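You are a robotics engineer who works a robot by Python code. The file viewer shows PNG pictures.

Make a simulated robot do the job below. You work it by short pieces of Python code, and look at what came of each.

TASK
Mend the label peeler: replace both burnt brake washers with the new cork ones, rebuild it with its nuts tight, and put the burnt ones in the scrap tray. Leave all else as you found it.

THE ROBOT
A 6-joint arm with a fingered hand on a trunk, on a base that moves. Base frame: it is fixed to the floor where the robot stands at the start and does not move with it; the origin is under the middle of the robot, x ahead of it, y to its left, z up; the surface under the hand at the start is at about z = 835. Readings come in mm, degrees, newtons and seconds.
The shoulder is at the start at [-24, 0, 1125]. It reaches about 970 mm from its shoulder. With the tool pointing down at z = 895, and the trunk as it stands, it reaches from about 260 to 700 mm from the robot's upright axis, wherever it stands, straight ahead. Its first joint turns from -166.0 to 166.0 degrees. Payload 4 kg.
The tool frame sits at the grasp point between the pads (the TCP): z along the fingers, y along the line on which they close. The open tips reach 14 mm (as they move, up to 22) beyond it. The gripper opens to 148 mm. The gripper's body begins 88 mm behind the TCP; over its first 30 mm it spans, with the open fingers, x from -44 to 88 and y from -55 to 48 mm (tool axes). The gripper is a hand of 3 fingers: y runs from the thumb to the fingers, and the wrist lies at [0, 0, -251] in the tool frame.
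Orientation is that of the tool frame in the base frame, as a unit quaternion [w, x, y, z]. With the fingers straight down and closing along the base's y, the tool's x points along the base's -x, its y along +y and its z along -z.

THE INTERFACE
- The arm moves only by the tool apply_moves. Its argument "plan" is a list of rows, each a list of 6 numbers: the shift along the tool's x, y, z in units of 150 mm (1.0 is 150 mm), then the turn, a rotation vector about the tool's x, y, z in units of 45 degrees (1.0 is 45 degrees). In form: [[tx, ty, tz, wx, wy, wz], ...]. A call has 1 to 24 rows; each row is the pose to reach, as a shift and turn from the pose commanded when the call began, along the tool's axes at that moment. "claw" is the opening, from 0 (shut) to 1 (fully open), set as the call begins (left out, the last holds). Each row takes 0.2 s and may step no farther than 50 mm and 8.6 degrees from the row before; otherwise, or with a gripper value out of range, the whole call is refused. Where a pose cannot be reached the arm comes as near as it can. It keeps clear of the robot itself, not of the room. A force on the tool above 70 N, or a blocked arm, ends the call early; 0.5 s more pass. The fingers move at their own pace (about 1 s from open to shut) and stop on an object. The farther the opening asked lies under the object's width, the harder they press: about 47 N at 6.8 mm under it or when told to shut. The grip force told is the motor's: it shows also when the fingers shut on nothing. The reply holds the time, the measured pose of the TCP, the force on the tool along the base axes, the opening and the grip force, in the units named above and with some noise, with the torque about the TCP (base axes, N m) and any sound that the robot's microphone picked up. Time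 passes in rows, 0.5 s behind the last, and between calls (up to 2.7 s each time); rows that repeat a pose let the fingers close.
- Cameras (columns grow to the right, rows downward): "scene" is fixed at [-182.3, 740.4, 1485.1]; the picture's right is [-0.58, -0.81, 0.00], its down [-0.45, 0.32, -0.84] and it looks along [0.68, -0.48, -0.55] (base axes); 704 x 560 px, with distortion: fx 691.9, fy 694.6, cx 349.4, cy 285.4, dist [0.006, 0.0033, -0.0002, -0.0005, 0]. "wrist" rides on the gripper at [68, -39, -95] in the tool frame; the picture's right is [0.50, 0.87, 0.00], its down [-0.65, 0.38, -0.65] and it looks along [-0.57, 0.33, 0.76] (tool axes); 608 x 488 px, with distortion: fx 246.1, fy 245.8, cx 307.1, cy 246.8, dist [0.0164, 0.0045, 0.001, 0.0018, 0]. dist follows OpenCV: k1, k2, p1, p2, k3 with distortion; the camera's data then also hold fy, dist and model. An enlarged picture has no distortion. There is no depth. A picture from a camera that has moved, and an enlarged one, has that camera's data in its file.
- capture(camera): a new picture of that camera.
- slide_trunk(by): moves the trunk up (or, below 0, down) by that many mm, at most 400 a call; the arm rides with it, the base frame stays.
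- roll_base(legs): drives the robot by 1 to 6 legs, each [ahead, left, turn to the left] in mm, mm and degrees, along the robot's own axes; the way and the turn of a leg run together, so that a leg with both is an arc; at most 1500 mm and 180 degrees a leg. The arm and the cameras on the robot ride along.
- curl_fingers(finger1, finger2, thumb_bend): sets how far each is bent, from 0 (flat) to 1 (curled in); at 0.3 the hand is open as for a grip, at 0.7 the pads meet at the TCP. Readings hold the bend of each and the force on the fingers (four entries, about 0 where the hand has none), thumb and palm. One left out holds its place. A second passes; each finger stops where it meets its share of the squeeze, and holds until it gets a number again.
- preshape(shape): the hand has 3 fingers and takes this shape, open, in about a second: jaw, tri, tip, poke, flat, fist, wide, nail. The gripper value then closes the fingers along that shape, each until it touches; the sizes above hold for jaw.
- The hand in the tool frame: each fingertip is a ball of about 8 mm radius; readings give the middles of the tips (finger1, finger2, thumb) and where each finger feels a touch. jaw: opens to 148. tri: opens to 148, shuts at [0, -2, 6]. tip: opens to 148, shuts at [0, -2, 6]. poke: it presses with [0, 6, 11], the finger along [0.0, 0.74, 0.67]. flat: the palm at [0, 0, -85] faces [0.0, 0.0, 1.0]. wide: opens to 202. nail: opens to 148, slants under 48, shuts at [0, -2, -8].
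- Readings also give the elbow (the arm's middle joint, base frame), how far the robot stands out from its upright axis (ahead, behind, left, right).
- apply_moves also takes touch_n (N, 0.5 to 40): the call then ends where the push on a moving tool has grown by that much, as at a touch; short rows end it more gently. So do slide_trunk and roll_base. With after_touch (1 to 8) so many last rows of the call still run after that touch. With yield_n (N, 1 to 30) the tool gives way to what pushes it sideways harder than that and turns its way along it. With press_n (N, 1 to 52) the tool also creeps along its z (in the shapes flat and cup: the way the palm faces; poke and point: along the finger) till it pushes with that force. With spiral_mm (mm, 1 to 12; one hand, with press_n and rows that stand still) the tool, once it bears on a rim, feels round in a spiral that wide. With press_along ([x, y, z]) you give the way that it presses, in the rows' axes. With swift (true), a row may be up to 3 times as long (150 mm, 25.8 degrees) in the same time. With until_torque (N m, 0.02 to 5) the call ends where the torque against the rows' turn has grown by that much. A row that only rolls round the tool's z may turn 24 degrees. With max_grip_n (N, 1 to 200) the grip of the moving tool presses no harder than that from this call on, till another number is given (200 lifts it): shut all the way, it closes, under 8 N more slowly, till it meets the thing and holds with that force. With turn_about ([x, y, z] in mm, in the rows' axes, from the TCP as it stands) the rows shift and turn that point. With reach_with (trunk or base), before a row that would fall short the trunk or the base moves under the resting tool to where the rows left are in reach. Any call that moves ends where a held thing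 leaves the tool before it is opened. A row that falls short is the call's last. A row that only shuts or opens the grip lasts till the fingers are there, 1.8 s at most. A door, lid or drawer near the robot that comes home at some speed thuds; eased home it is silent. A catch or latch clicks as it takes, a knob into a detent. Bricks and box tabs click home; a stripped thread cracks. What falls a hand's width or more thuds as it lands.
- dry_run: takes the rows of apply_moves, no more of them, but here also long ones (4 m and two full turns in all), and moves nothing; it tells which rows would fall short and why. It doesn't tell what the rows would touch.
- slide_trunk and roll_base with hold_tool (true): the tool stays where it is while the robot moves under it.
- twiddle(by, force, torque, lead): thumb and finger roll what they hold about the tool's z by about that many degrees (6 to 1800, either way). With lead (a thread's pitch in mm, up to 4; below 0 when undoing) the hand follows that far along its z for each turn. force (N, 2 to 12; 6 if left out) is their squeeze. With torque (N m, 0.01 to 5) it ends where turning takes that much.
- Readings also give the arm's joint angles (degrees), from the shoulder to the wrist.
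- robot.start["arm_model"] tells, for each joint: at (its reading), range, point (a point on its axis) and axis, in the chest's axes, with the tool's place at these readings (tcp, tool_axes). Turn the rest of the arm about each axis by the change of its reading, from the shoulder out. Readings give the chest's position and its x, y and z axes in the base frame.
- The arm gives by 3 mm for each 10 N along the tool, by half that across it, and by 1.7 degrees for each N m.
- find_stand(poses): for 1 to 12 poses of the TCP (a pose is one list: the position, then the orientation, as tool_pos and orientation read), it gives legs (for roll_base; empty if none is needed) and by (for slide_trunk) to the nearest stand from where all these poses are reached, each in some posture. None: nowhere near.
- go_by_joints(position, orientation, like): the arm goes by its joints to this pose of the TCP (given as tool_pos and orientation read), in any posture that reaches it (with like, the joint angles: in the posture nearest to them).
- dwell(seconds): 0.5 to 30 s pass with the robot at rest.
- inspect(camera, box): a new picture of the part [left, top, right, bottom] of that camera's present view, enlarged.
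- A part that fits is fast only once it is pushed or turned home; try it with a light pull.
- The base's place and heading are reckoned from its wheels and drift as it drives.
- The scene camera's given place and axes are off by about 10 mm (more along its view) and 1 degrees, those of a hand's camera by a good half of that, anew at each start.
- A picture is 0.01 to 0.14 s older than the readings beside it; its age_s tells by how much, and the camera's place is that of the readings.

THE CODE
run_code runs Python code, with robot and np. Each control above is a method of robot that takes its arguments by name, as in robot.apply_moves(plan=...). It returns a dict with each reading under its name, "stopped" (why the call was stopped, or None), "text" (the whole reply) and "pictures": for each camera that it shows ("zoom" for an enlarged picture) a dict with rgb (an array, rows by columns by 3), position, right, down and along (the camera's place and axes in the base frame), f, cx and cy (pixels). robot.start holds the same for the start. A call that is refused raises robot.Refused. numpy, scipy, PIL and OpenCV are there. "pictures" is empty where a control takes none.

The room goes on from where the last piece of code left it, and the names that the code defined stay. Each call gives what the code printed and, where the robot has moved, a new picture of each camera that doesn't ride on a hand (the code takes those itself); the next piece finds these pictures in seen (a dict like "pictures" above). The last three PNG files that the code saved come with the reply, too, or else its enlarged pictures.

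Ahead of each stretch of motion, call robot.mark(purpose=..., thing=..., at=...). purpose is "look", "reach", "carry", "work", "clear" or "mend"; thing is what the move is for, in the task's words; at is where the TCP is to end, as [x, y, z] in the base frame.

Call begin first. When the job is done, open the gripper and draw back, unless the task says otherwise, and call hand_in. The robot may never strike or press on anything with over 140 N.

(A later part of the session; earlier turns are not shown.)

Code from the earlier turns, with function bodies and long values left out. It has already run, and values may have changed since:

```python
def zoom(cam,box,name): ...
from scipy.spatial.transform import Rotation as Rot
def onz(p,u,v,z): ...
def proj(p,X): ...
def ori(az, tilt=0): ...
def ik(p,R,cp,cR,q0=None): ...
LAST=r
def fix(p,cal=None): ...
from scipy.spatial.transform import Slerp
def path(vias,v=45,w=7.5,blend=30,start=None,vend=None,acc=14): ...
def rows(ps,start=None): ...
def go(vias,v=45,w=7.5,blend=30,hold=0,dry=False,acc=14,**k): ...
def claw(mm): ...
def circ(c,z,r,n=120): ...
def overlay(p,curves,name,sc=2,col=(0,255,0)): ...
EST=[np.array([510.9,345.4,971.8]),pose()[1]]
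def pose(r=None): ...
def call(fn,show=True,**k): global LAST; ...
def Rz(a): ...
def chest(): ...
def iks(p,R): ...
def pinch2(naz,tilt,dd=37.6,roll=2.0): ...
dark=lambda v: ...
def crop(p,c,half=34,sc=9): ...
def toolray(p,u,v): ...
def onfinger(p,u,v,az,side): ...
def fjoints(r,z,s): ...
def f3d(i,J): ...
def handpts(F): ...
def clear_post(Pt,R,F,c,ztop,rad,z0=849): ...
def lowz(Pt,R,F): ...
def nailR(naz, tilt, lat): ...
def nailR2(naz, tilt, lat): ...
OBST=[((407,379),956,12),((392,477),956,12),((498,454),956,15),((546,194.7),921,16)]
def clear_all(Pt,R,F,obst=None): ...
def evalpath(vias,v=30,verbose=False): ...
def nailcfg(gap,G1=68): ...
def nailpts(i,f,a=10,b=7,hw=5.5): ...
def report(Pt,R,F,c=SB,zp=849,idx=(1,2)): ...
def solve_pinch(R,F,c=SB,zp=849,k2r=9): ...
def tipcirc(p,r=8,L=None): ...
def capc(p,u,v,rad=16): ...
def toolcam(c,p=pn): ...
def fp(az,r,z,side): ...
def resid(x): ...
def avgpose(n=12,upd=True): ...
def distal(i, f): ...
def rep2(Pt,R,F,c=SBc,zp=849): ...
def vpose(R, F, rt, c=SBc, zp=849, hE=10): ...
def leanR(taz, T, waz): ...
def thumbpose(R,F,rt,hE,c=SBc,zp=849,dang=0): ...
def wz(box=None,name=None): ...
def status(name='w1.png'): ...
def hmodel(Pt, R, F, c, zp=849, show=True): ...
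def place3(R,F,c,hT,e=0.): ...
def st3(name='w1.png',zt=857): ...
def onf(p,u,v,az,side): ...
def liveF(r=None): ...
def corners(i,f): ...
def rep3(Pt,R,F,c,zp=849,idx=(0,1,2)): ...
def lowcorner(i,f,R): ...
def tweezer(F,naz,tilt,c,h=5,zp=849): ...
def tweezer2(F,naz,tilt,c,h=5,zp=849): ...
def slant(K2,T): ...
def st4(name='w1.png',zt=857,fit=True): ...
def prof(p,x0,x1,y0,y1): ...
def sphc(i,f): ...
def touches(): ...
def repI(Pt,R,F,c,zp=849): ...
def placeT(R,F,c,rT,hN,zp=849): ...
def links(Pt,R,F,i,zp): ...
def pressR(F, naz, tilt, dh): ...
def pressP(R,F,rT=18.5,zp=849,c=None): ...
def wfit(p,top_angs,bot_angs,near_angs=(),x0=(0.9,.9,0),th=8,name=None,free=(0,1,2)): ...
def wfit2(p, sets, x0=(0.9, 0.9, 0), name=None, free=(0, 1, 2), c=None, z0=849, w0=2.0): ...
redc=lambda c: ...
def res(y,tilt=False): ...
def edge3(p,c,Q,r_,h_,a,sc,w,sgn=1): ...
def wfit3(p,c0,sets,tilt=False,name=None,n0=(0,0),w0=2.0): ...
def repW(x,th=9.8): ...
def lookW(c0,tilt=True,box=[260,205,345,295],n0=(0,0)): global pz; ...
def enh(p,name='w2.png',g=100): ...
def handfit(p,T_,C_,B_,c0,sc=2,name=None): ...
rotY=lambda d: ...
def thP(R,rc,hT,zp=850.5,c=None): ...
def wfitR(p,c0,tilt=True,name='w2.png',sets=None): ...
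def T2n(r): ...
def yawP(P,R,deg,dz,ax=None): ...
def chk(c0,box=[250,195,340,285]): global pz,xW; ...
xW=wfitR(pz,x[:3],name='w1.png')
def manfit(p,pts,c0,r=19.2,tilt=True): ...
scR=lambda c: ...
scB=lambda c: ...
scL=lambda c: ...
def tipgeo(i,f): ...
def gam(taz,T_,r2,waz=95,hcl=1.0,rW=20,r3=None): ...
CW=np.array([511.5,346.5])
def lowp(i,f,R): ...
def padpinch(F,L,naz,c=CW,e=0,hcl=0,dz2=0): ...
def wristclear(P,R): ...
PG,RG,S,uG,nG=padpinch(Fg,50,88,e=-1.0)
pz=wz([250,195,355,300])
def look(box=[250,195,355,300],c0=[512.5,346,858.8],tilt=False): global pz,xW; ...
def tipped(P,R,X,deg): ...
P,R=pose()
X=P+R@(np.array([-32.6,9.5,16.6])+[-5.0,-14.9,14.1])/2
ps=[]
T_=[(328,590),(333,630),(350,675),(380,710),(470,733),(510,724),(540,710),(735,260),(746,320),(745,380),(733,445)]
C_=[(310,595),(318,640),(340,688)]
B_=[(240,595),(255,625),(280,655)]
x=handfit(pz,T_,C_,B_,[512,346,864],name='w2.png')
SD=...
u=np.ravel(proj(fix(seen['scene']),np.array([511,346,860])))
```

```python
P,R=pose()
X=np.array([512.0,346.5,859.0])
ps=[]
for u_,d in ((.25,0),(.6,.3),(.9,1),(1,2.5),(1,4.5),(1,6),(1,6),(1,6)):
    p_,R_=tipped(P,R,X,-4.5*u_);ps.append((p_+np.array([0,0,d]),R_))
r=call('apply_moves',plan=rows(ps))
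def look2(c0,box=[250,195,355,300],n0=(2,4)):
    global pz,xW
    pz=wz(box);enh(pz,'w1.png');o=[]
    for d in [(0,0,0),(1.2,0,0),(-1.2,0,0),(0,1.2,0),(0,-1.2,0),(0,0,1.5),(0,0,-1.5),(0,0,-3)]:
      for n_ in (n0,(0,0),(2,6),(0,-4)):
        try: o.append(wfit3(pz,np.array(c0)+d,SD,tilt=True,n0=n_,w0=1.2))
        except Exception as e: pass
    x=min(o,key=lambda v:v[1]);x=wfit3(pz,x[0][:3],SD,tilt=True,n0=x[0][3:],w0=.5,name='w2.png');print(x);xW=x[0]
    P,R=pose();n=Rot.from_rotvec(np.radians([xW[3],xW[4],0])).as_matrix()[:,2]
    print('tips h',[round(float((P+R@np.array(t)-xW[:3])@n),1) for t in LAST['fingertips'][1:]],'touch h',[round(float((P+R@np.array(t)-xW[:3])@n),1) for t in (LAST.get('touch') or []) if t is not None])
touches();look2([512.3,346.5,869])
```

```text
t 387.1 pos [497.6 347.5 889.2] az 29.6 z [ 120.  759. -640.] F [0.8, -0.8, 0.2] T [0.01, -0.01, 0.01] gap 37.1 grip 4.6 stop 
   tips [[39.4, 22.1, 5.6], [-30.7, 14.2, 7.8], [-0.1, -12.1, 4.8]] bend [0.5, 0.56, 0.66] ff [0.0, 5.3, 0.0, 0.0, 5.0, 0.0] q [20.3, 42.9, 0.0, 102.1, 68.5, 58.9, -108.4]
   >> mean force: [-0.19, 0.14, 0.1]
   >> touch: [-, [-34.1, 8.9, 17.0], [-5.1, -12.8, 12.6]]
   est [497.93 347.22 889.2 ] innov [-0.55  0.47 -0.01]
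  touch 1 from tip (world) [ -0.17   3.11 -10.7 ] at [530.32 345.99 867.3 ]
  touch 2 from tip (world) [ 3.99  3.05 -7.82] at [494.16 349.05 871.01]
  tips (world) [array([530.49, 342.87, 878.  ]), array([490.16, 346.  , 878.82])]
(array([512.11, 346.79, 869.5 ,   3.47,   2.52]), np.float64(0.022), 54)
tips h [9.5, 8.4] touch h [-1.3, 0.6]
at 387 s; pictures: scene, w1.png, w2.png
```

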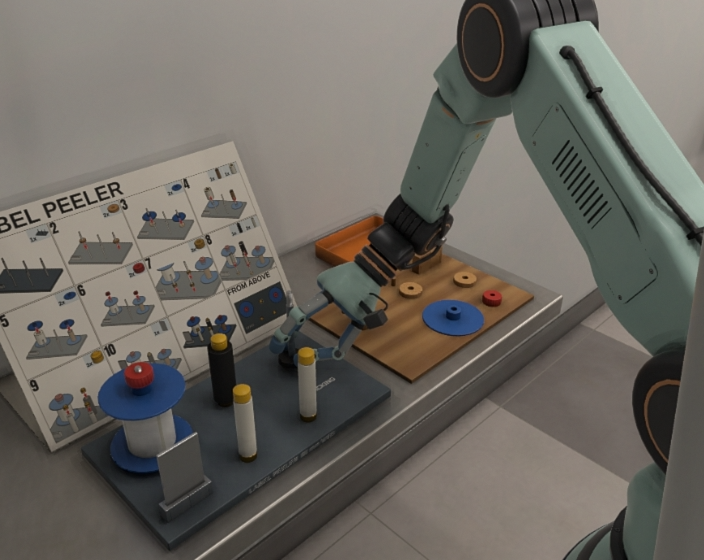

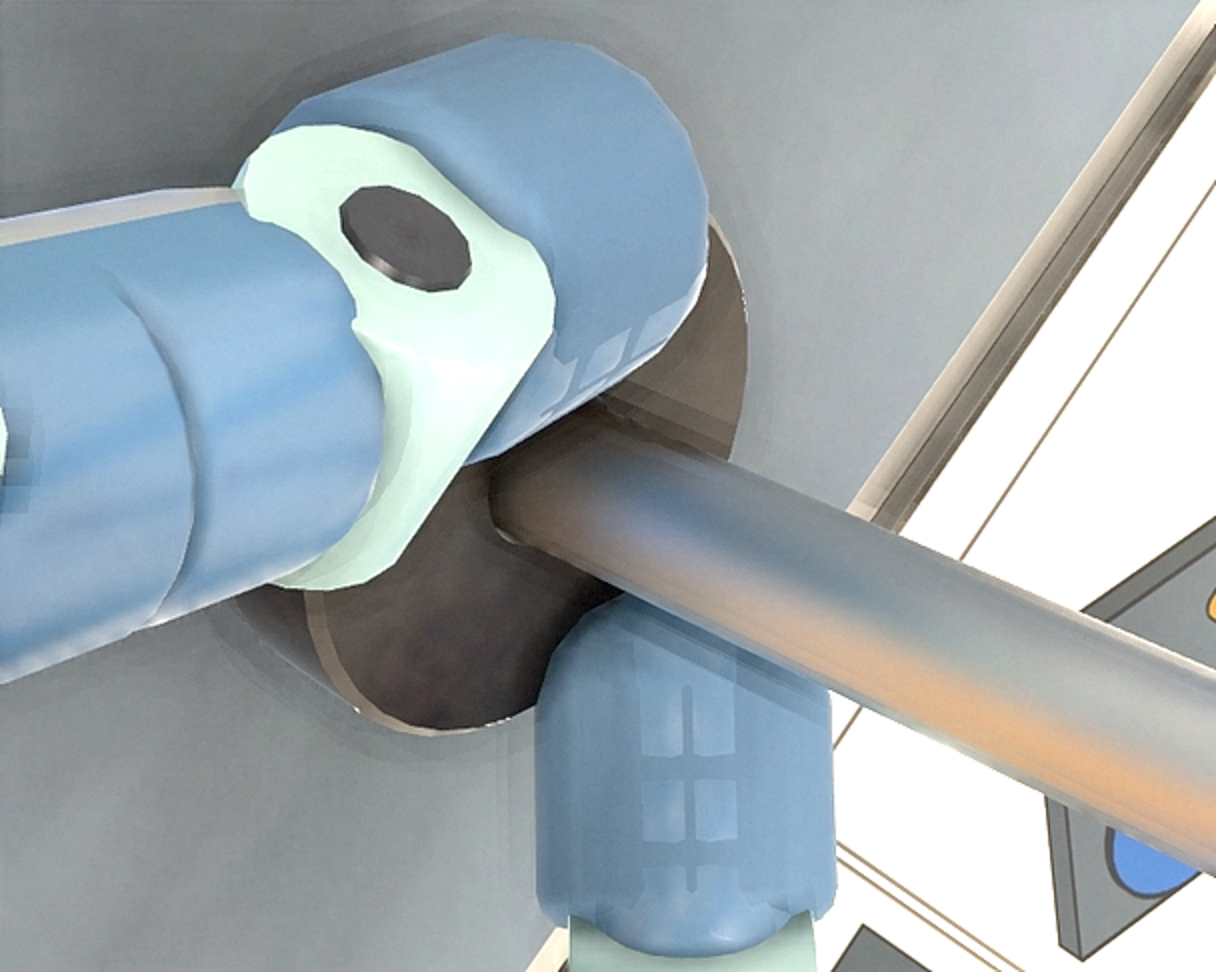

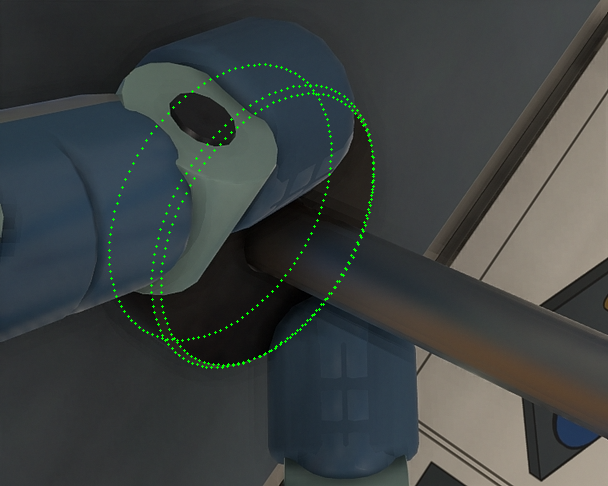

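```python
P,R=pose()
WT=R.T@(xW[:3]-[0,0,5]-P);print('washer in tool',WT)
Fh=[(45,5.6,31),(33.8,7.8,34),(12.1,4.8,32)]
q_=np.array(LAST['joint angles'])
u=np.ravel(proj(fix(seen['scene']),np.array([720,45,850])));s1=zoom('scene',[int(u[0]-70),int(u[1]-50),int(u[0]+70),int(u[1]+61)],'s1.png')
TR=np.array([(654,114),(766,130),(791,-27),(682,-46)])
overlay(s1,[np.c_[TR,[865]*4],circ([712,62],840,20)],'s1.png',sc=1)
def rimclear(Pt,R_,F):
    Pp,Rr,Lb=handpts(F);W=Pt+Pp@R_.T;pts=np.vstack([np.c_[np.linspace(TR[i],TR[(i+1)%4],40),[865]*40] for i in range(4)])
    return round(float((np.linalg.norm(W[:,None]-pts[None],axis=2).min(1)-Rr).min()),1)
for yaw in (-40,-55,-70,-85):
  for ul in (0,10,20):
    Rt=Rz(yaw)@Rot.from_rotvec(-uG*np.radians(ul)).as_matrix()@R
    Pt=np.array([712,62,852])-Rt@WT;q,e=ik(Pt,Rt,*chest(),q_)
    print(yaw,ul,'lean %.0f'%np.degrees(np.arccos(-Rt[2,2])),Pt,q.round(),round(e,1),rimclear(Pt,Rt,Fh),lowz(Pt,Rt,Fh))
```

```text
washer in tool [-22.12  -5.12  17.22]
-40 0 lean 50 [701.41  71.44 876.71] [ 37.  65.   0.  56.  69.  55. -73.] 0.0 -2.5 {'f1': 896.8, 'f2': 859.3, 'f3': 857.9, 'palm': 896.8, 'cam': 930.0}
-40 10 lean 40 [704.28  74.63 876.34] [ 34.  63.   0.  54.  55.  52. -61.] 0.0 3.2 {'f1': 890.3, 'f2': 859.3, 'f3': 857.9, 'palm': 912.7, 'cam': 938.8}
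-40 20 lean 30 [707.07  77.72 875.24] [ 31.  63.   0.  49.  39.  52. -47.] 0.0 8.3 {'f1': 882.3, 'f2': 858.8, 'f3': 857.5, 'palm': 926.5, 'cam': 944.3}
-55 0 lean 50 [704.21  73.86 876.71] [ 34.  58.   0.  72.  83.  41. -78.] 0.0 -2.2 {'f1': 896.8, 'f2': 859.3, 'f3': 857.9, 'palm': 896.8, 'cam': 930.0}
-55 10 lean 40 [707.81  76.2  876.34] [ 32.  57.   0.  67.  62.  37. -57.] 0.0 4.0 {'f1': 890.3, 'f2': 859.3, 'f3': 857.9, 'palm': 912.7, 'cam': 938.8}
-55 20 lean 30 [711.3   78.47 875.24] [ 29.  58.   0.  59.  39.  39. -35.] 0.0 10.1 {'f1': 882.3, 'f2': 858.8, 'f3': 857.5, 'palm': 926.5, 'cam': 944.3}
-70 0 lean 50 [707.55  75.47 876.71] [ 30.  53.   0.  81. 104.  28. -86.] 0.0 -1.9 {'f1': 896.8, 'f2': 859.3, 'f3': 857.9, 'palm': 896.8, 'cam': 930.0}
-70 10 lean 40 [711.63  76.8  876.34] [ 29.  53.   0.  74.  69.  23. -51.] 0.0 5.5 {'f1': 890.3, 'f2': 859.3, 'f3': 857.9, 'palm': 912.7, 'cam': 938.8}
-70 20 lean 30 [715.59  78.08 875.24] [ 27.  56.   0.  64.  33.  29. -16.] 0.0 12.7 {'f1': 882.3, 'f2': 858.8, 'f3': 857.5, 'palm': 926.5, 'cam': 944.3}
-85 0 lean 50 [711.19  76.17 876.71] [  26.   51.    0.   85.  137.   18. -106.] 0.0 -0.4 {'f1': 896.8, 'f2': 859.3, 'f3': 857.9, 'palm': 896.8, 'cam': 930.0}
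-85 10 lean 40 [715.47  76.39 876.34] [ 25.  52.   0.  77.  67.  10. -36.] 0.0 6.6 {'f1': 890.3, 'f2': 859.3, 'f3': 857.9, 'palm': 912.7, 'cam': 938.8}
-85 20 lean 30 [719.63  76.61 875.24] [24. 55.  0. 66. 16. 23. 14.] 0.0 13.5 {'f1': 882.3, 'f2': 858.8, 'f3': 857.5, 'palm': 926.5, 'cam': 944.3}
at 387 s; pictures: s1.png
```

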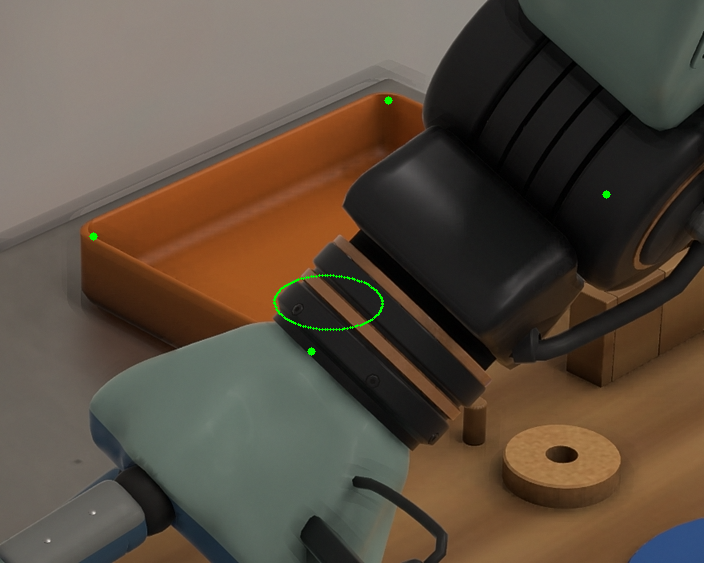

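```python
P,R=pose()
X=P+R@WT
robot.mark(purpose='carry',thing='burnt washer',at=[float(v) for v in P+[0,0,124]])
ps=[]
for u_,d in ((.4,1),(.8,3.5),(1,8),(1,14),(1,21),(1,28),(1,33),(1,35),(1,35)):
    p_,R_=tipped(P,R,X,-1.8*u_);ps.append((p_+np.array([0,0,d]),R_))
r=call('apply_moves',plan=rows(ps))
touches();look2([512.1,346.8,904.5],n0=(3.5,1))
```

```text
t 389.0 pos [496.5 346.9 924.4] az 30.2 z [ 142.  757. -638.] F [0.0, 0.4, 1.1] T [0.03, 0.0, 0.02] gap 37.0 grip 4.8 stop 
   tips [[39.4, 22.1, 5.6], [-31.3, 12.9, 7.8], [-0.1, -12.1, 4.8]] bend [0.5, 0.55, 0.66] ff [0.0, 5.0, 0.0, 0.0, 5.0, 0.0] q [20.6, 38.1, 0.0, 104.3, 68.2, 59.5, -107.7]
   >> touch: [-, [-33.8, 8.6, 16.6], [-5.0, -12.8, 13.3]]
   est [496.9  347.11 924.01] innov [-0.66 -0.34  0.65]
  touch 1 from tip (world) [ 0.14  3.66 -9.42] at [529.48 345.54 903.32]
  touch 2 from tip (world) [ 4.26  3.62 -8.09] at [493.72 349.51 905.3 ]
  tips (world) [array([529.34, 341.88, 912.74]), array([489.45, 345.89, 913.4 ])]
(array([511.53, 346.14, 904.79,   3.76,   0.77]), np.float64(0.036), 54)
tips h [8.5, 8.3] touch h [-1.2, 0.0]
at 389 s; pictures: scene, w1.png, w2.png
```

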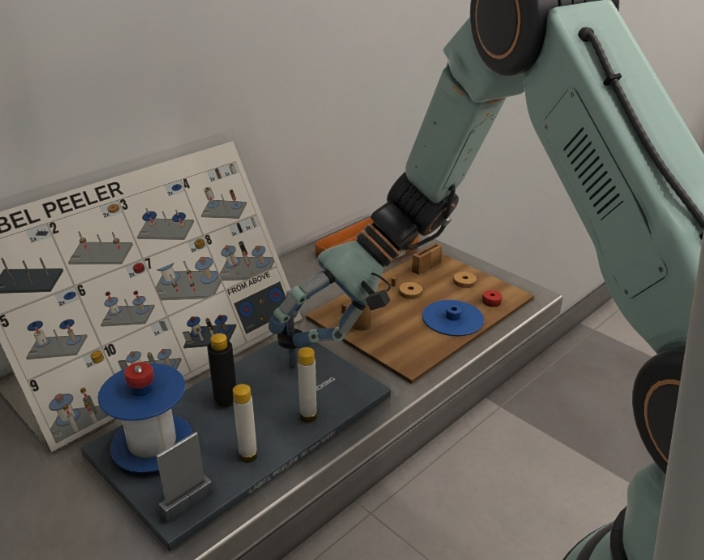

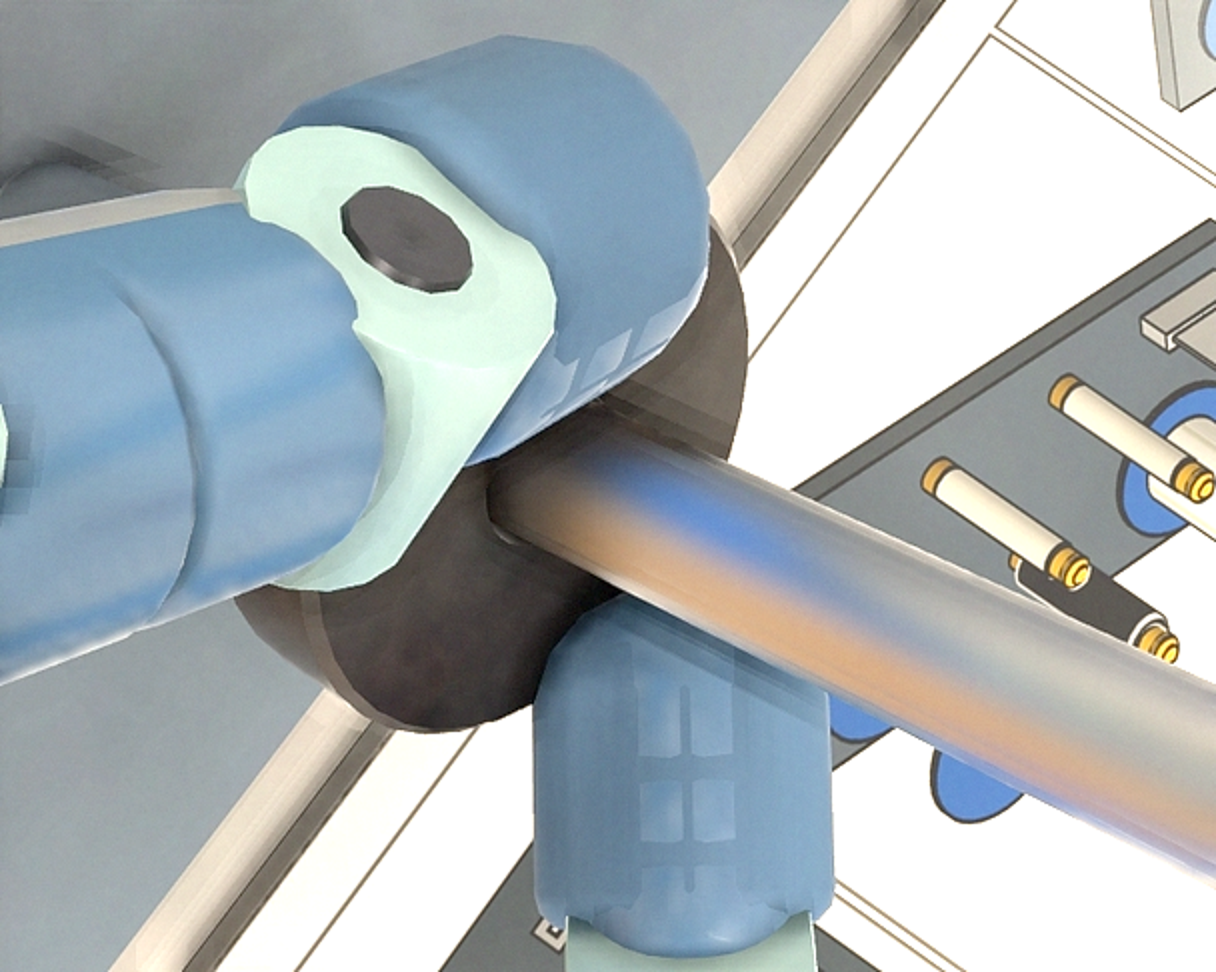

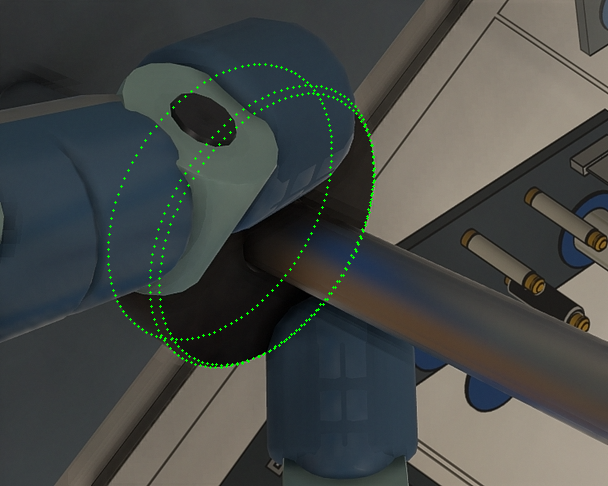

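```python
P,R=pose()
GOOD=dict(P=P.copy(),R=R.copy(),xW=xW.copy(),WT=WT.copy(),RG=RG.copy(),PG=PG.copy())
Rt=Rz(-50)@Rot.from_rotvec(-uG*np.radians(15)).as_matrix()@R
sl_=Slerp([0,1],Rot.from_matrix(np.array([R,Rt])))
Wp=lambda X,R_:np.array(X,float)-R_@WT
X0=P+R@WT;print(X0)
Rm_=sl_(.35).as_matrix()
Pt=Wp([716,56,853],Rt)
v1=[(P+[0,0,96],R)]
v2=[(Wp([560,215,990],Rm_),Rm_,60),(Wp([712,60,905],Rt),Rt,25),(Wp([716,56,872],Rt),Rt)]
ps1=path(v1,13,7,30,acc=5);ps2=path(v2,30,7,30,acc=6,start=v1[0]);print(len(ps1),len(ps2))
q=np.array(LAST['joint angles'])
for p_,R_ in ps1[::3]+ps2[::2]:
    q,e=ik(p_,R_,*chest(),q);print(p_.round(),q.round(),round(e,1),min(clear_all(p_,R_,Fh)),min(wristclear(p_,R_)),min(clear_post(p_,R_,Fh,CW,976.3,4.6).values()),rimclear(p_,R_,Fh))
robot.mark(purpose='carry',thing='burnt washer',at=[float(v) for v in Pt])
r=go(v1,v=13,acc=5)
if r['stopped'] is None and r['finger forces'][1]>2:
    r=go(v2,v=30,w=7,acc=6)
wz(None,'w0.png');
```

```text
[511.83 346.63 899.75]
9 18
[497. 347. 930.] [  21.   37.    0.  104.   68.   60. -107.] 0.0 51.2 68.0 6.1 217.7
[497. 347. 967.] [  21.   33.    0.  105.   65.   61. -103.] 0.0 62.7 99.0 6.1 237.2
[ 497.  347. 1005.] [ 21.  29.   0. 104.  63.  64. -98.] 0.0 77.2 133.0 16.5 259.0
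[ 499.  341. 1020.] [ 22.  27.   0. 104.  62.  64. -96.] 0.0 88.7 146.0 28.2 263.1
[ 510.  314. 1019.] [ 24.  28.   0. 103.  62.  63. -94.] 0.0 107.8 141.0 35.2 240.6
[ 529.  267. 1016.] [ 28.  29.   0. 100.  61.  62. -90.] 0.0 91.3 140.0 69.2 207.2
[ 557.  219. 1007.] [ 31.  32.   0.  95.  60.  59. -85.] 0.0 68.3 138.0 103.5 164.9
[594. 179. 989.] [ 32.  36.   0.  89.  59.  54. -78.] 0.0 55.6 131.0 148.2 120.6
[633. 144. 968.] [ 32.  41.   0.  82.  58.  50. -70.] 0.0 68.2 128.0 179.2 86.9
[672. 108. 947.] [ 32.  47.   0.  73.  53.  45. -59.] 0.0 96.2 136.0 200.9 64.3
[704.  79. 926.] [ 31.  53.   0.  64.  48.  42. -48.] 0.0 103.7 146.0 225.3 53.4
[711.  72. 901.] [ 31.  56.   0.  60.  48.  42. -49.] 0.0 94.7 141.0 231.8 30.4
t 391.3 pos [ 498.3  347.5 1019. ] az 30.2 z [ 142.  757. -638.] F [-0.6, 0.1, -0.2] T [-0.01, 0.01, 0.02] gap 37.0 grip 5.1 stop 
   tips [[39.4, 22.1, 5.6], [-31.3, 12.9, 7.8], [-0.1, -12.1, 4.8]] bend [0.5, 0.55, 0.66] ff [0.1, 5.0, 0.1, 0.0, 5.0, 0.0] q [21.1, 27.4, 0.0, 104.0, 62.5, 64.4, -96.5]
   >> touch: [-, [-33.8, 9.1, 16.8], [-5.7, -13.5, 13.1]]
   est [ 497.88  347.38 1019.3 ] innov [ 1.4   0.39 -1.01]
t 395.2 pos [711.   71.2 895.9] az -11.4 z [ 522.  258. -813.] F [0.8, -0.5, -0.7] T [0.02, -0.02, -0.01] gap 37.0 grip 5.0 stop 
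   tips [[39.4, 22.1, 5.6], [-31.3, 12.9, 7.8], [-0.1, -12.1, 4.8]] bend [0.5, 0.55, 0.66] ff [0.1, 4.9, 0.0, 0.0, 4.8, 0.0] q [31.3, 56.8, 0.0, 60.2, 48.1, 41.5, -49.0]
   >> touch: [-, [-34.2, 9.0, 17.3], [-4.4, -12.4, 12.5]]
   est [711.42  71.45 895.63] innov [-0.71 -0.41  0.46]
at 395 s; pictures: scene, w0.png
```

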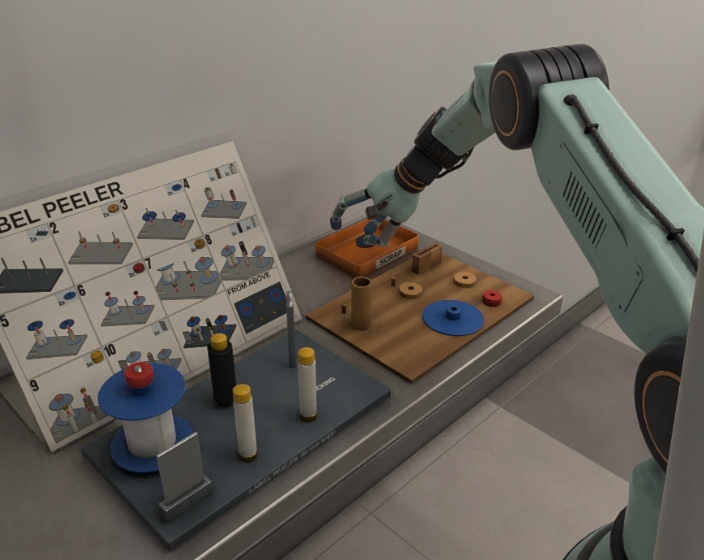

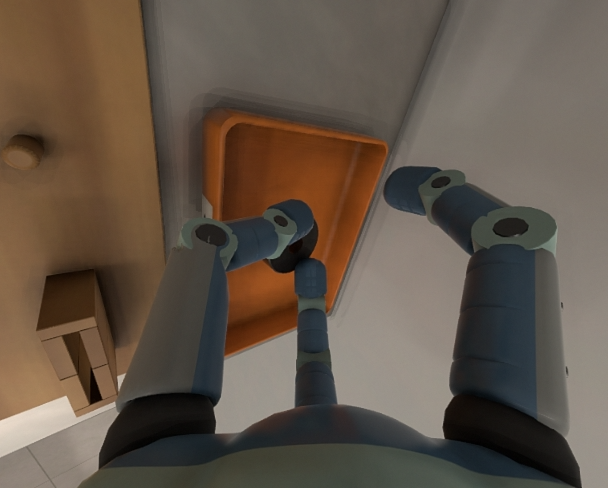

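```python
pw=wz(None)
for uv in [(208,112),(388,143),(331,314),(226,356)]: print(onz(fix(pw),*uv,865))
P,R=pose()
print(P+R@WT, rimclear(P-[0,0,20],R,Fh))
r=go([(P-[0,0,20],R)],v=6,acc=4,touch_n=4)
robot.mark(purpose='clear',thing='burnt washer',at=[float(v) for v in P-[0,0,20]])
r=call('curl_fingers',finger2=0.52,thumb_bend=0.635)
wz(None,'w0.png');
```

```text
[658.72 111.13 865.  ]
[774.06 128.52 865.  ]
[805.03 -33.16 865.  ]
[698.28 -47.58 865.  ]
[715.73  55.79 872.22] 5.9
t 396.4 pos [711.6  70.6 875. ] az -11.4 z [ 522.  258. -813.] F [-0.3, 0.7, -0.2] T [0.03, 0.01, -0.01] gap 37.0 grip 4.6 stop 
   tips [[39.4, 22.1, 5.6], [-31.3, 12.9, 7.8], [-0.1, -12.1, 4.8]] bend [0.5, 0.55, 0.66] ff [0.0, 4.8, 0.0, 0.0, 4.7, 0.1] q [31.2, 58.7, 0.0, 59.8, 49.4, 40.5, -50.6]
   >> touch: [-, [-34.3, 9.4, 17.1], [-5.3, -13.3, 13.2]]
   est [711.49  71.11 875.38] innov [ 0.18 -0.85 -0.63]
t 397.4 pos [711.5  70.6 875.3] az -11.4 z [ 522.  258. -813.] F [0.1, 0.5, 0.5] T [-0.01, 0.02, -0.01] gap 42.7 grip 0.2 stop 
   tips [[39.4, 22.1, 5.6], [-35.2, 19.7, 7.1], [-0.5, -20.3, 5.6]] bend [0.5, 0.52, 0.63] ff [0.0, 0.0, 0.0, 0.0, 0.3, 0.1] q [31.2, 58.7, 0.0, 59.8, 49.4, 40.4, -50.6]
   >> mean force: [0.04, 0.2, 0.23]
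   >> touch: [-, -, [-3.1, -40.0, -10.8]]
   est [711.5   70.91 875.35] innov [ 0.01 -0.51 -0.08]
at 397 s; pictures: scene, w0.png
```

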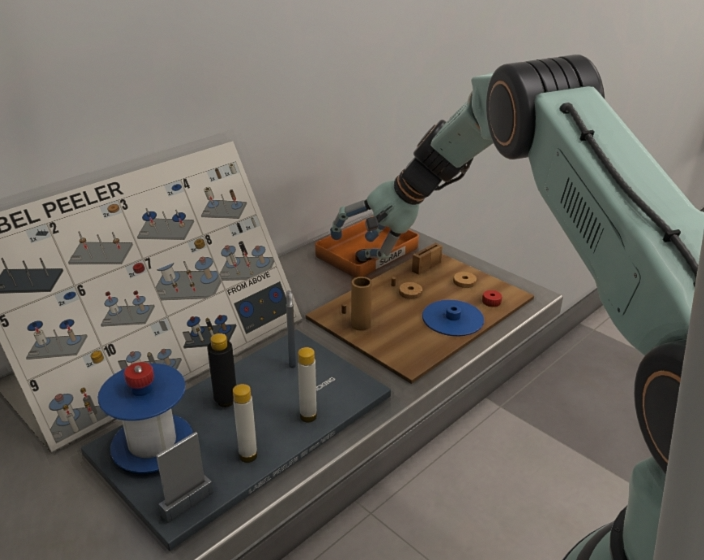

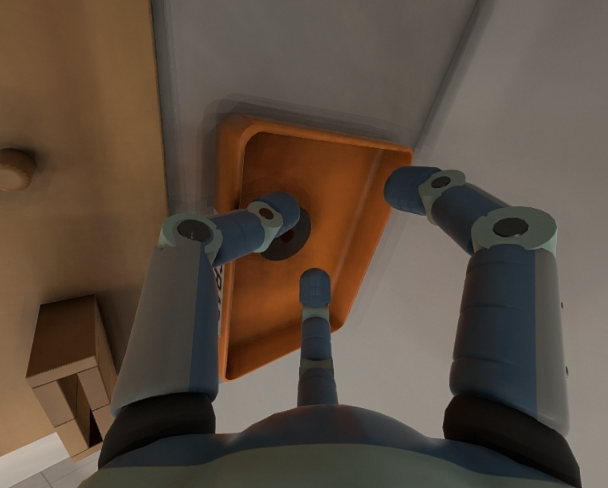

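```python
ps=seen['scene']
s1=zoom('scene',[335,235,515,378],'s1.png')
pw=wz(None);print('peg top (z 858)',onz(fix(pw),14,166,858),'holder',[onz(fix(pw),*uv,874.5) for uv in [(40,305),(95,295),(100,330),(27,378)]])
```

```text
peg top (z 858) [609.41  83.37 858.  ] holder [array([612.78,  48.67, 874.5 ]), array([624.43,  49.99, 874.5 ]), array([625.63,  34.18, 874.5 ]), array([608.38,  19.26, 874.5 ])]
at 397 s; pictures: s1.png
```

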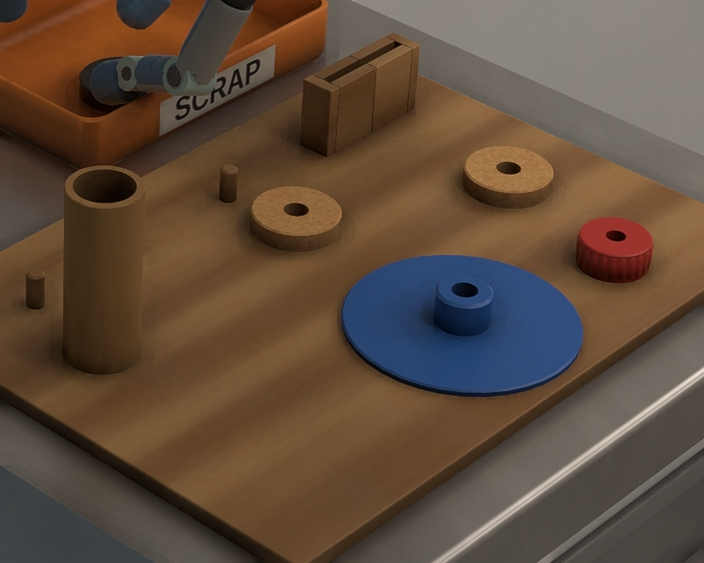

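```python
f=fix(s1)
print('wash1',onz(f,296,209,850.3),'wash2',onz(f,508,167,850.3),'peg',onz(f,228,199,840.5),onz(f,229,168,857),'holder',onz(f,303,145,840.5),onz(f,328,155,840.5),onz(f,415,108,840.5),'flange',onz(f,463,324,843.5),'core',onz(f,104,184,920.5))
W1=onz(f,296,209,850.3)[:2]
peg=onz(f,228,199,840.5)[:2];hol=[onz(f,303,145,840.5)[:2],onz(f,328,155,840.5)[:2]]
for nm,X in (('peg',peg),('h1',hol[0]),('h2',hol[1])): d=X-W1;print(nm,np.linalg.norm(d),np.degrees(np.arctan2(d[1],d[0])))
q_=np.array(LAST['joint angles'])
for az in (-15,0,15,30,45,60):
    R_=ori(az);Fq=[nailcfg(52)]*3;Pt=np.r_[W1,841]
    print(az,[round(np.degrees(np.arctan2(*(R_@[np.cos(a),np.sin(a),0])[1::-1]))) for a in np.radians([30,150,270])],clear_all(Pt,R_,Fq,[(peg,858,4),(hol[0],875,3),(hol[1],875,3),((546,194.7),921,16)]),ik(Pt,R_,*chest(),q_)[0].round(),ik(np.r_[CW,900],R_,*chest(),q_)[0].round())
```

```text
wash1 [569.74  70.16 850.3 ] wash2 [541.46 -30.41 850.3 ] peg [605.07  79.2  840.5 ] [604.94  79.64 857.  ] holder [621.23  21.5  840.5 ] [607.85  17.88 840.5 ] [616.39 -43.72 840.5 ] flange [469.79  63.85 843.5 ] core [545.85 194.76 920.5 ]
peg 36.46608317296099 14.345497393231712
h1 70.85072913792992 -43.38747176387202
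h2 64.69897824061745 -53.91801536240002
-15 [45, -75, 165] [6.3, 24.6, 10.8, 18.5] [26. 52.  0. 72.  4. 50. -6.] [-0. 35.  0. 94. -0. 43. 24.]
0 [60, -60, -180] [14.9, 8.8, -4.7, 27.0] [ 26.  52.   0.  72.   4.  50. -21.] [-0. 35.  0. 94. -0. 43.  9.]
15 [75, -45, -165] [22.4, -3.0, -2.0, 43.1] [ 26.  52.   0.  72.   4.  50. -36.] [-0. 35.  0. 94. -0. 43. -6.]
30 [90, -30, -150] [14.2, 5.5, 13.7, 35.4] [ 26.  52.   0.  72.   4.  50. -51.] [ -0.  35.   0.  94.  -0.  43. -21.]
45 [105, -15, -135] [5.5, 21.2, 28.2, 33.2] [ 26.  52.   0.  72.   4.  50. -66.] [ -0.  35.   0.  94.  -0.  43. -36.]
60 [120, 0, -120] [-3.4, 36.2, 40.8, 40.4] [ 26.  52.   0.  72.   4.  50. -81.] [ -0.  35.   0.  94.  -0.  43. -51.]
at 397 s; pictures: none, as the robot has not moved
```

```python
P,R=pose();RW=ori(36)
W1=np.array([570.6,69.5])
Ph=np.r_[W1,866]
sl_=Slerp([0,1],Rot.from_matrix(np.array([R,RW])))
VI=[(P+[2,0,50],sl_(.08).as_matrix(),25),(np.r_[W1+[25,0],915],sl_(.85).as_matrix(),30),(Ph,RW)]
OB2=[(peg,858,4),(hol[0],875,3),(hol[1],875,3),((546,194.7),921,16)]
ps_=path(VI,32,8,30,acc=16);print(len(ps_))
for p_,R_ in ps_: print(p_.round(),min(rimclear(p_,R_,F) for F in ([nailcfg(46)]*3,[(36,6,30)]*3)),clear_all(p_,R_,[nailcfg(46)]*3,OB2))
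robot.mark(purpose='reach',thing='new cork washer',at=[570.6,69.5,840.5])
r=go(VI,v=32,w=8,acc=16,claw=claw(46),max_grip_n=6,hold=1)
print(r['shape'])
pw=wz(None,'w0.png')
```

```text
10
[712.  71. 887.] 1.3 [31.5, 38.8, 46.0, 89.2]
[710.  71. 914.] 25.1 [55.6, 52.5, 57.9, 103.9]
[695.  71. 923.] 29.4 [58.5, 52.9, 59.6, 105.8]
[673.  70. 922.] 34.6 [54.7, 47.6, 51.0, 100.4]
[651.  70. 920.] 43.6 [54.8, 48.3, 48.6, 97.4]
[629.  70. 918.] 40.8 [55.1, 50.8, 49.7, 93.0]
[608.  70. 914.] 42.5 [58.5, 47.8, 52.3, 73.0]
[588.  70. 899.] 43.7 [45.5, 35.7, 38.5, 51.1]
[575.  70. 876.] 42.3 [23.6, 19.9, 25.4, 37.6]
[571.  70. 866.] 41.2 [16.4, 16.3, 20.9, 35.3]
t 400.0 pos [571.4  69.8 866. ] az 36.2 z [   -1.     3. -1000.] F [0.6, -0.1, 0.1] T [0.01, -0.01, 0.01] gap 48.3 grip 0.1 stop 
   tips [[26.9, 15.9, -8.0], [-27.4, 16.2, -8.7], [-0.3, -31.1, -8.3]] bend [0.61, 0.61, 0.5] ff [0.0, 0.0, 0.0, 0.0, 0.0, 0.0] q [26.5, 49.7, 0.0, 71.5, 4.5, 52.1, -56.9]
   est [570.92  69.62 866.  ] innov [0.8 0.3 0. ]
nail
at 400 s; pictures: scene, w0.png
```

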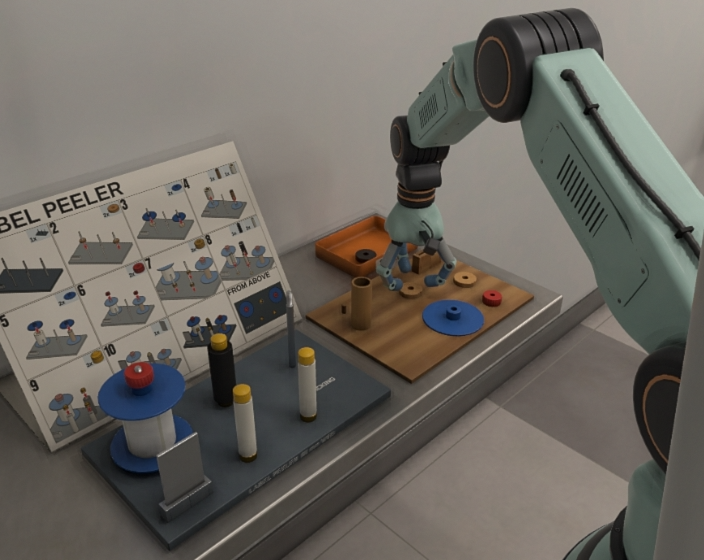

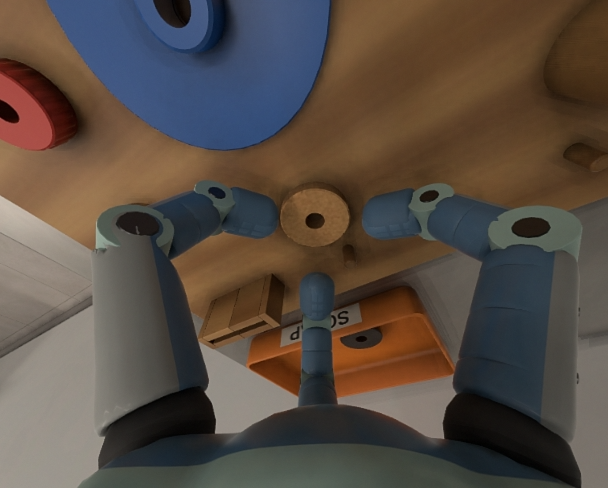

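```python
pz=wz([262,170,368,262],'w1.png');f=fix(pz)
def cork(c0,az0,zfree=True,w0=1.5,name='w2.png',p=None):
    # az0: world azimuth from the washer towards the camera
    S_=[(az0+np.arange(-40,41,4),20,-.85,scR,1,0),(az0+180+np.arange(-75,76,5),19.2,0,scR,1,0),(az0+np.arange(0,360,15),5.45,0,scR,-1,0)]
    return wfit3(p or pz,c0,S_,tilt=False,w0=w0,name=name)
for c0 in ([570.6,69.5,850.3],[571.6,68.7,849.5]): print(cork(c0,156))
print(EST[0])
```

```text
(array([571.  ,  69.08, 848.9 ,   0.  ,   0.  ]), np.float64(0.056), 76)
(array([571.  ,  69.08, 848.89,   0.  ,   0.  ]), np.float64(0.06), 76)
[570.92  69.62 866.  ]
at 400 s; pictures: w1.png, w2.png
```

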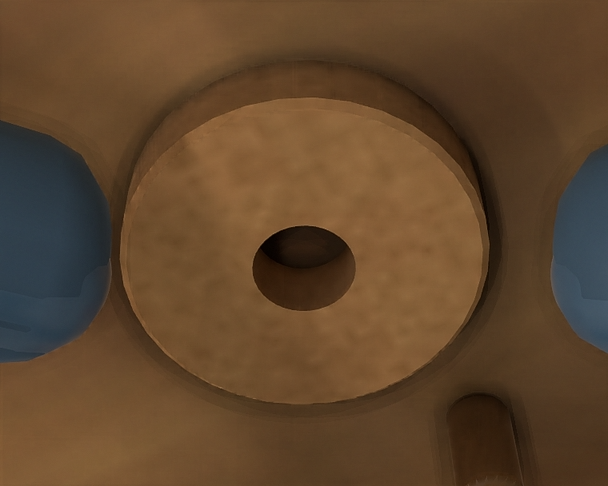

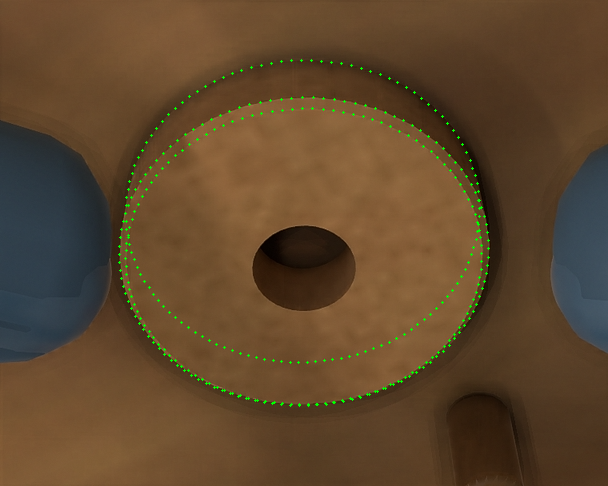

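```python
P,R=pose()
xy=np.array([570.5,69.3])
zs=[862,854,848,844.5,842.8,841.6,840.6,839.8,839,838.2]
r=call('apply_moves',plan=rows([(np.r_[xy,z],RW) for z in zs]),touch_n=2.5)
touches()
r=call('apply_moves',plan=rows([(pose()[0]+[0,0,.8],RW)]*5),claw=0,max_grip_n=6)
touches()
pz=wz([250,175,380,285],'w1.png')
```

```text
t 402.6 pos [570.2  70.2 842.1] az 36.2 z [   -1.     3. -1000.] F [1.1, 0.2, 1.9] T [0.0, 0.05, -0.01] gap 47.3 grip 0.1 stop stopped in row 9: the force on the tool changed by as much as was asked; the commanded pos
   tips [[26.6, 14.9, -7.6], [-25.6, 15.1, -8.3], [-0.3, -31.1, -8.3]] bend [0.62, 0.62, 0.5] ff [0.3, 0.1, 0.0, 0.1, 1.0, 0.1] q [26.5, 52.0, 0.0, 71.4, 4.6, 50.0, -57.0]
   >> touch: [-, -, [-1.4, -29.8, -0.5]]
   est [570.2  70.2 842.1] innov None
  touch 2 from tip (world) [ 1.69 -0.1  -7.8 ] at [546.96  51.49 842.57]
  tips (world) [array([597.5 ,  58.42, 850.34]), array([545.27,  51.59, 850.37])]
t 403.9 pos [568.6  70.4 842.8] az 35.7 z [    0.     0. -1000.] F [-0.3, 0.8, -0.3] T [0.05, -0.03, -0.01] gap 35.2 grip 6.1 stop 
   tips [[21.0, 12.1, -8.9], [-20.2, 11.8, -9.0], [0.5, -26.4, -8.5]] bend [0.66, 0.66, 0.53] ff [3.8, 3.9, 0.1, 0.0, 3.3, 0.1] q [26.5, 51.9, 0.0, 71.4, 4.6, 50.0, -56.5]
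   >> mean force: [-0.15, 0.03, 0.47]
   >> touch: [[14.5, 10.1, -8.8], [-15.7, 9.2, -9.3], [-0.9, -20.1, -8.2]]
   est [569.08  70.34 842.83] innov [-1.6  0.2 -0.1]
  touch 0 from tip (world) [ 2.19 -6.44 -0.1 ] at [568.77  88.01 851.63]
  touch 1 from tip (world) [-4.74  2.12  0.3 ] at [585.73  63.01 852.13]
  touch 2 from tip (world) [ 5.93  2.56 -0.3 ] at [553.32  57.83 851.03]
  tips (world) [array([590.48,  60.89, 851.83]), array([547.39,  55.28, 851.33])]
at 404 s; pictures: scene, w1.png
```

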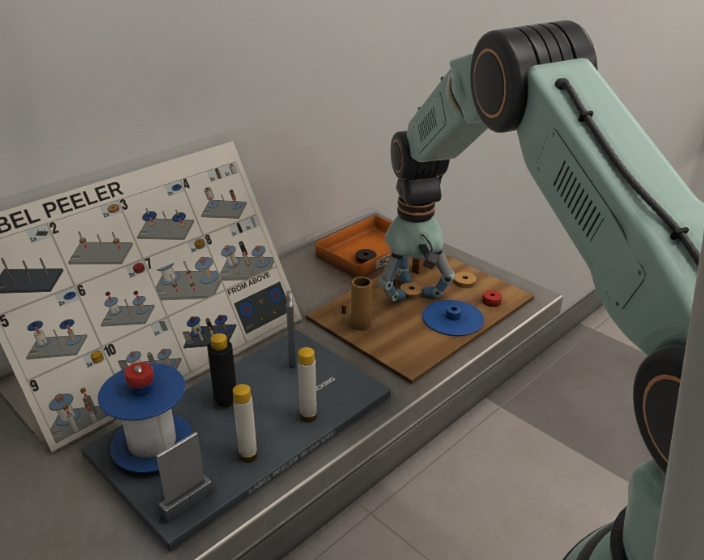

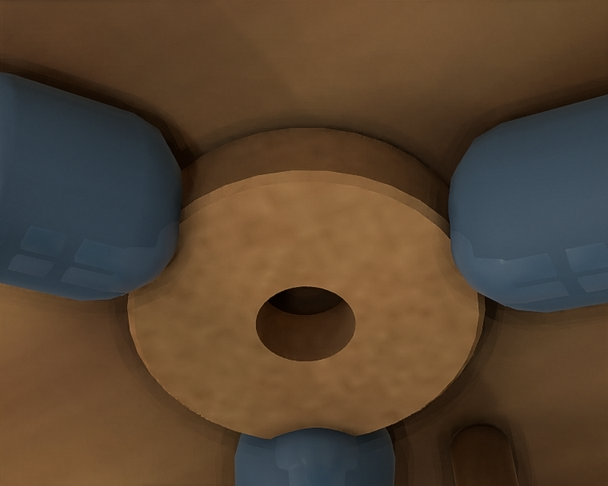

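```python
P,R=pose()
SBn=np.array([510.3,345.8])
VI=[(P+[0,0,70],RW,40,26),(np.r_[535,230,995],RW,50),(np.r_[SBn,988],RW)]
Fw=[nailcfg(34)]*3
ps_=path(VI,40,8,30,acc=12);print(len(ps_),[min(clear_all(p_,R_,Fw,OB2+OBST+[(CW,976.3,5)])) for p_,R_ in ps_])
robot.mark(purpose='carry',thing='new cork washer',at=[510.3,345.8,896])
r=go(VI,v=40,acc=12,hold=1)
pz=wz([250,150,380,285],'w1.png')
u=np.ravel(proj(fix(seen['scene']),np.array([511,346,980])));s1=zoom('scene',[int(u[0]-58),int(u[1]-50),int(u[0]+59),int(u[1]+43)],'s1.png')
```

```text
13 [10.6, 20.8, 38.1, 38.7, 28.3, 32.1, 48.9, 63.4, 46.6, 24.1, 12.8, 14.6, 19.0]
t 407.1 pos [511.3 345.5 988.6] az 36.1 z [    2.    -1. -1000.] F [0.6, 0.8, 0.4] T [0.02, 0.01, -0.02] gap 35.1 grip 5.8 stop 
   tips [[21.0, 12.1, -8.9], [-20.2, 11.8, -9.0], [0.6, -24.7, -8.7]] bend [0.66, 0.66, 0.53] ff [3.5, 4.1, 0.1, 0.0, 3.6, 0.0] q [-0.4, 26.9, 0.0, 91.7, -0.3, 53.7, -27.2]
   >> touch: [[15.9, 10.2, -8.8], [-15.7, 8.5, -8.8], [-2.1, -20.1, -8.4]]
   est [510.7  345.68 988.24] innov [ 1.  -0.3  0.6]
at 407 s; pictures: scene, w1.png, s1.png
```

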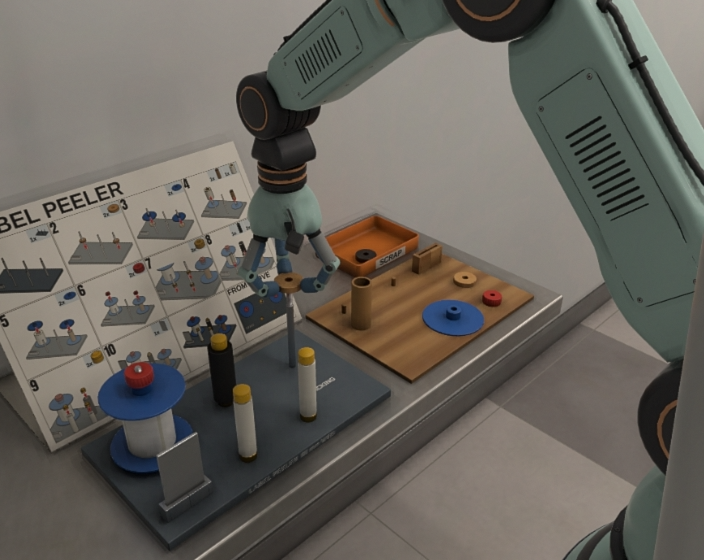

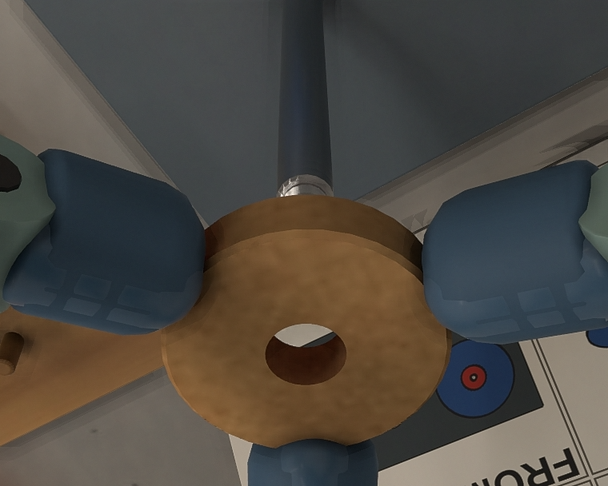

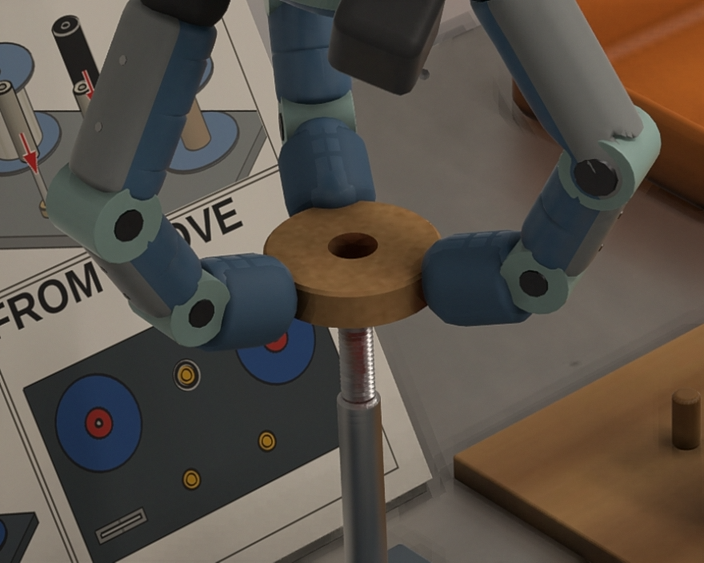

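```python
P,R=pose();f=fix(pz)
def ring(c0,az0,rr=19.4,p=None,name='w2.png',w0=1.5,tilt=False):
    S_=[(az0+np.arange(-32,33,4),rr,-.82,scR,1,0),(az0+180+np.r_[np.arange(-75,-25,5),np.arange(25,76,5)],rr-.8,0,scR,1,0),(az0+np.arange(-180,180,15),5.3,0,scR,-1,0)]
    return wfit3(p or pz,c0,S_,tilt=tilt,w0=w0,name=name)
xw=ring(P+[0,0,9],156);print(xw,R.T@(xw[0][:3]-P))
# shaft edges -> its vertical plane and its distance
pfull=wz([270,90,360,200],'w1.png');ff=fix(pfull);g=pfull['rgb'].astype(float)
print(g.shape)
for z in (955,956,957): print(z,onz(f,305,175,z)[:2]-5*np.array([np.cos(np.radians(156)),np.sin(np.radians(156))]))
fs=fix(s1);print('scene: washer',onz(fs,353,245,xw[0][2]),'shoulder',onz(fs,359,398,956))
```

```text
(array([507.84, 345.54, 999.14,   0.  ,   0.  ]), np.float64(0.049), 62) [  1.56  -2.39 -10.9 ]
(486, 608, 3)
955 [510.84 344.55]
956 [510.31 344.76]
957 [509.78 344.98]
scene: washer [506.58 347.65 999.14] shoulder [509.63 346.1  956.  ]
at 407 s; pictures: w2.png, w1.png
```

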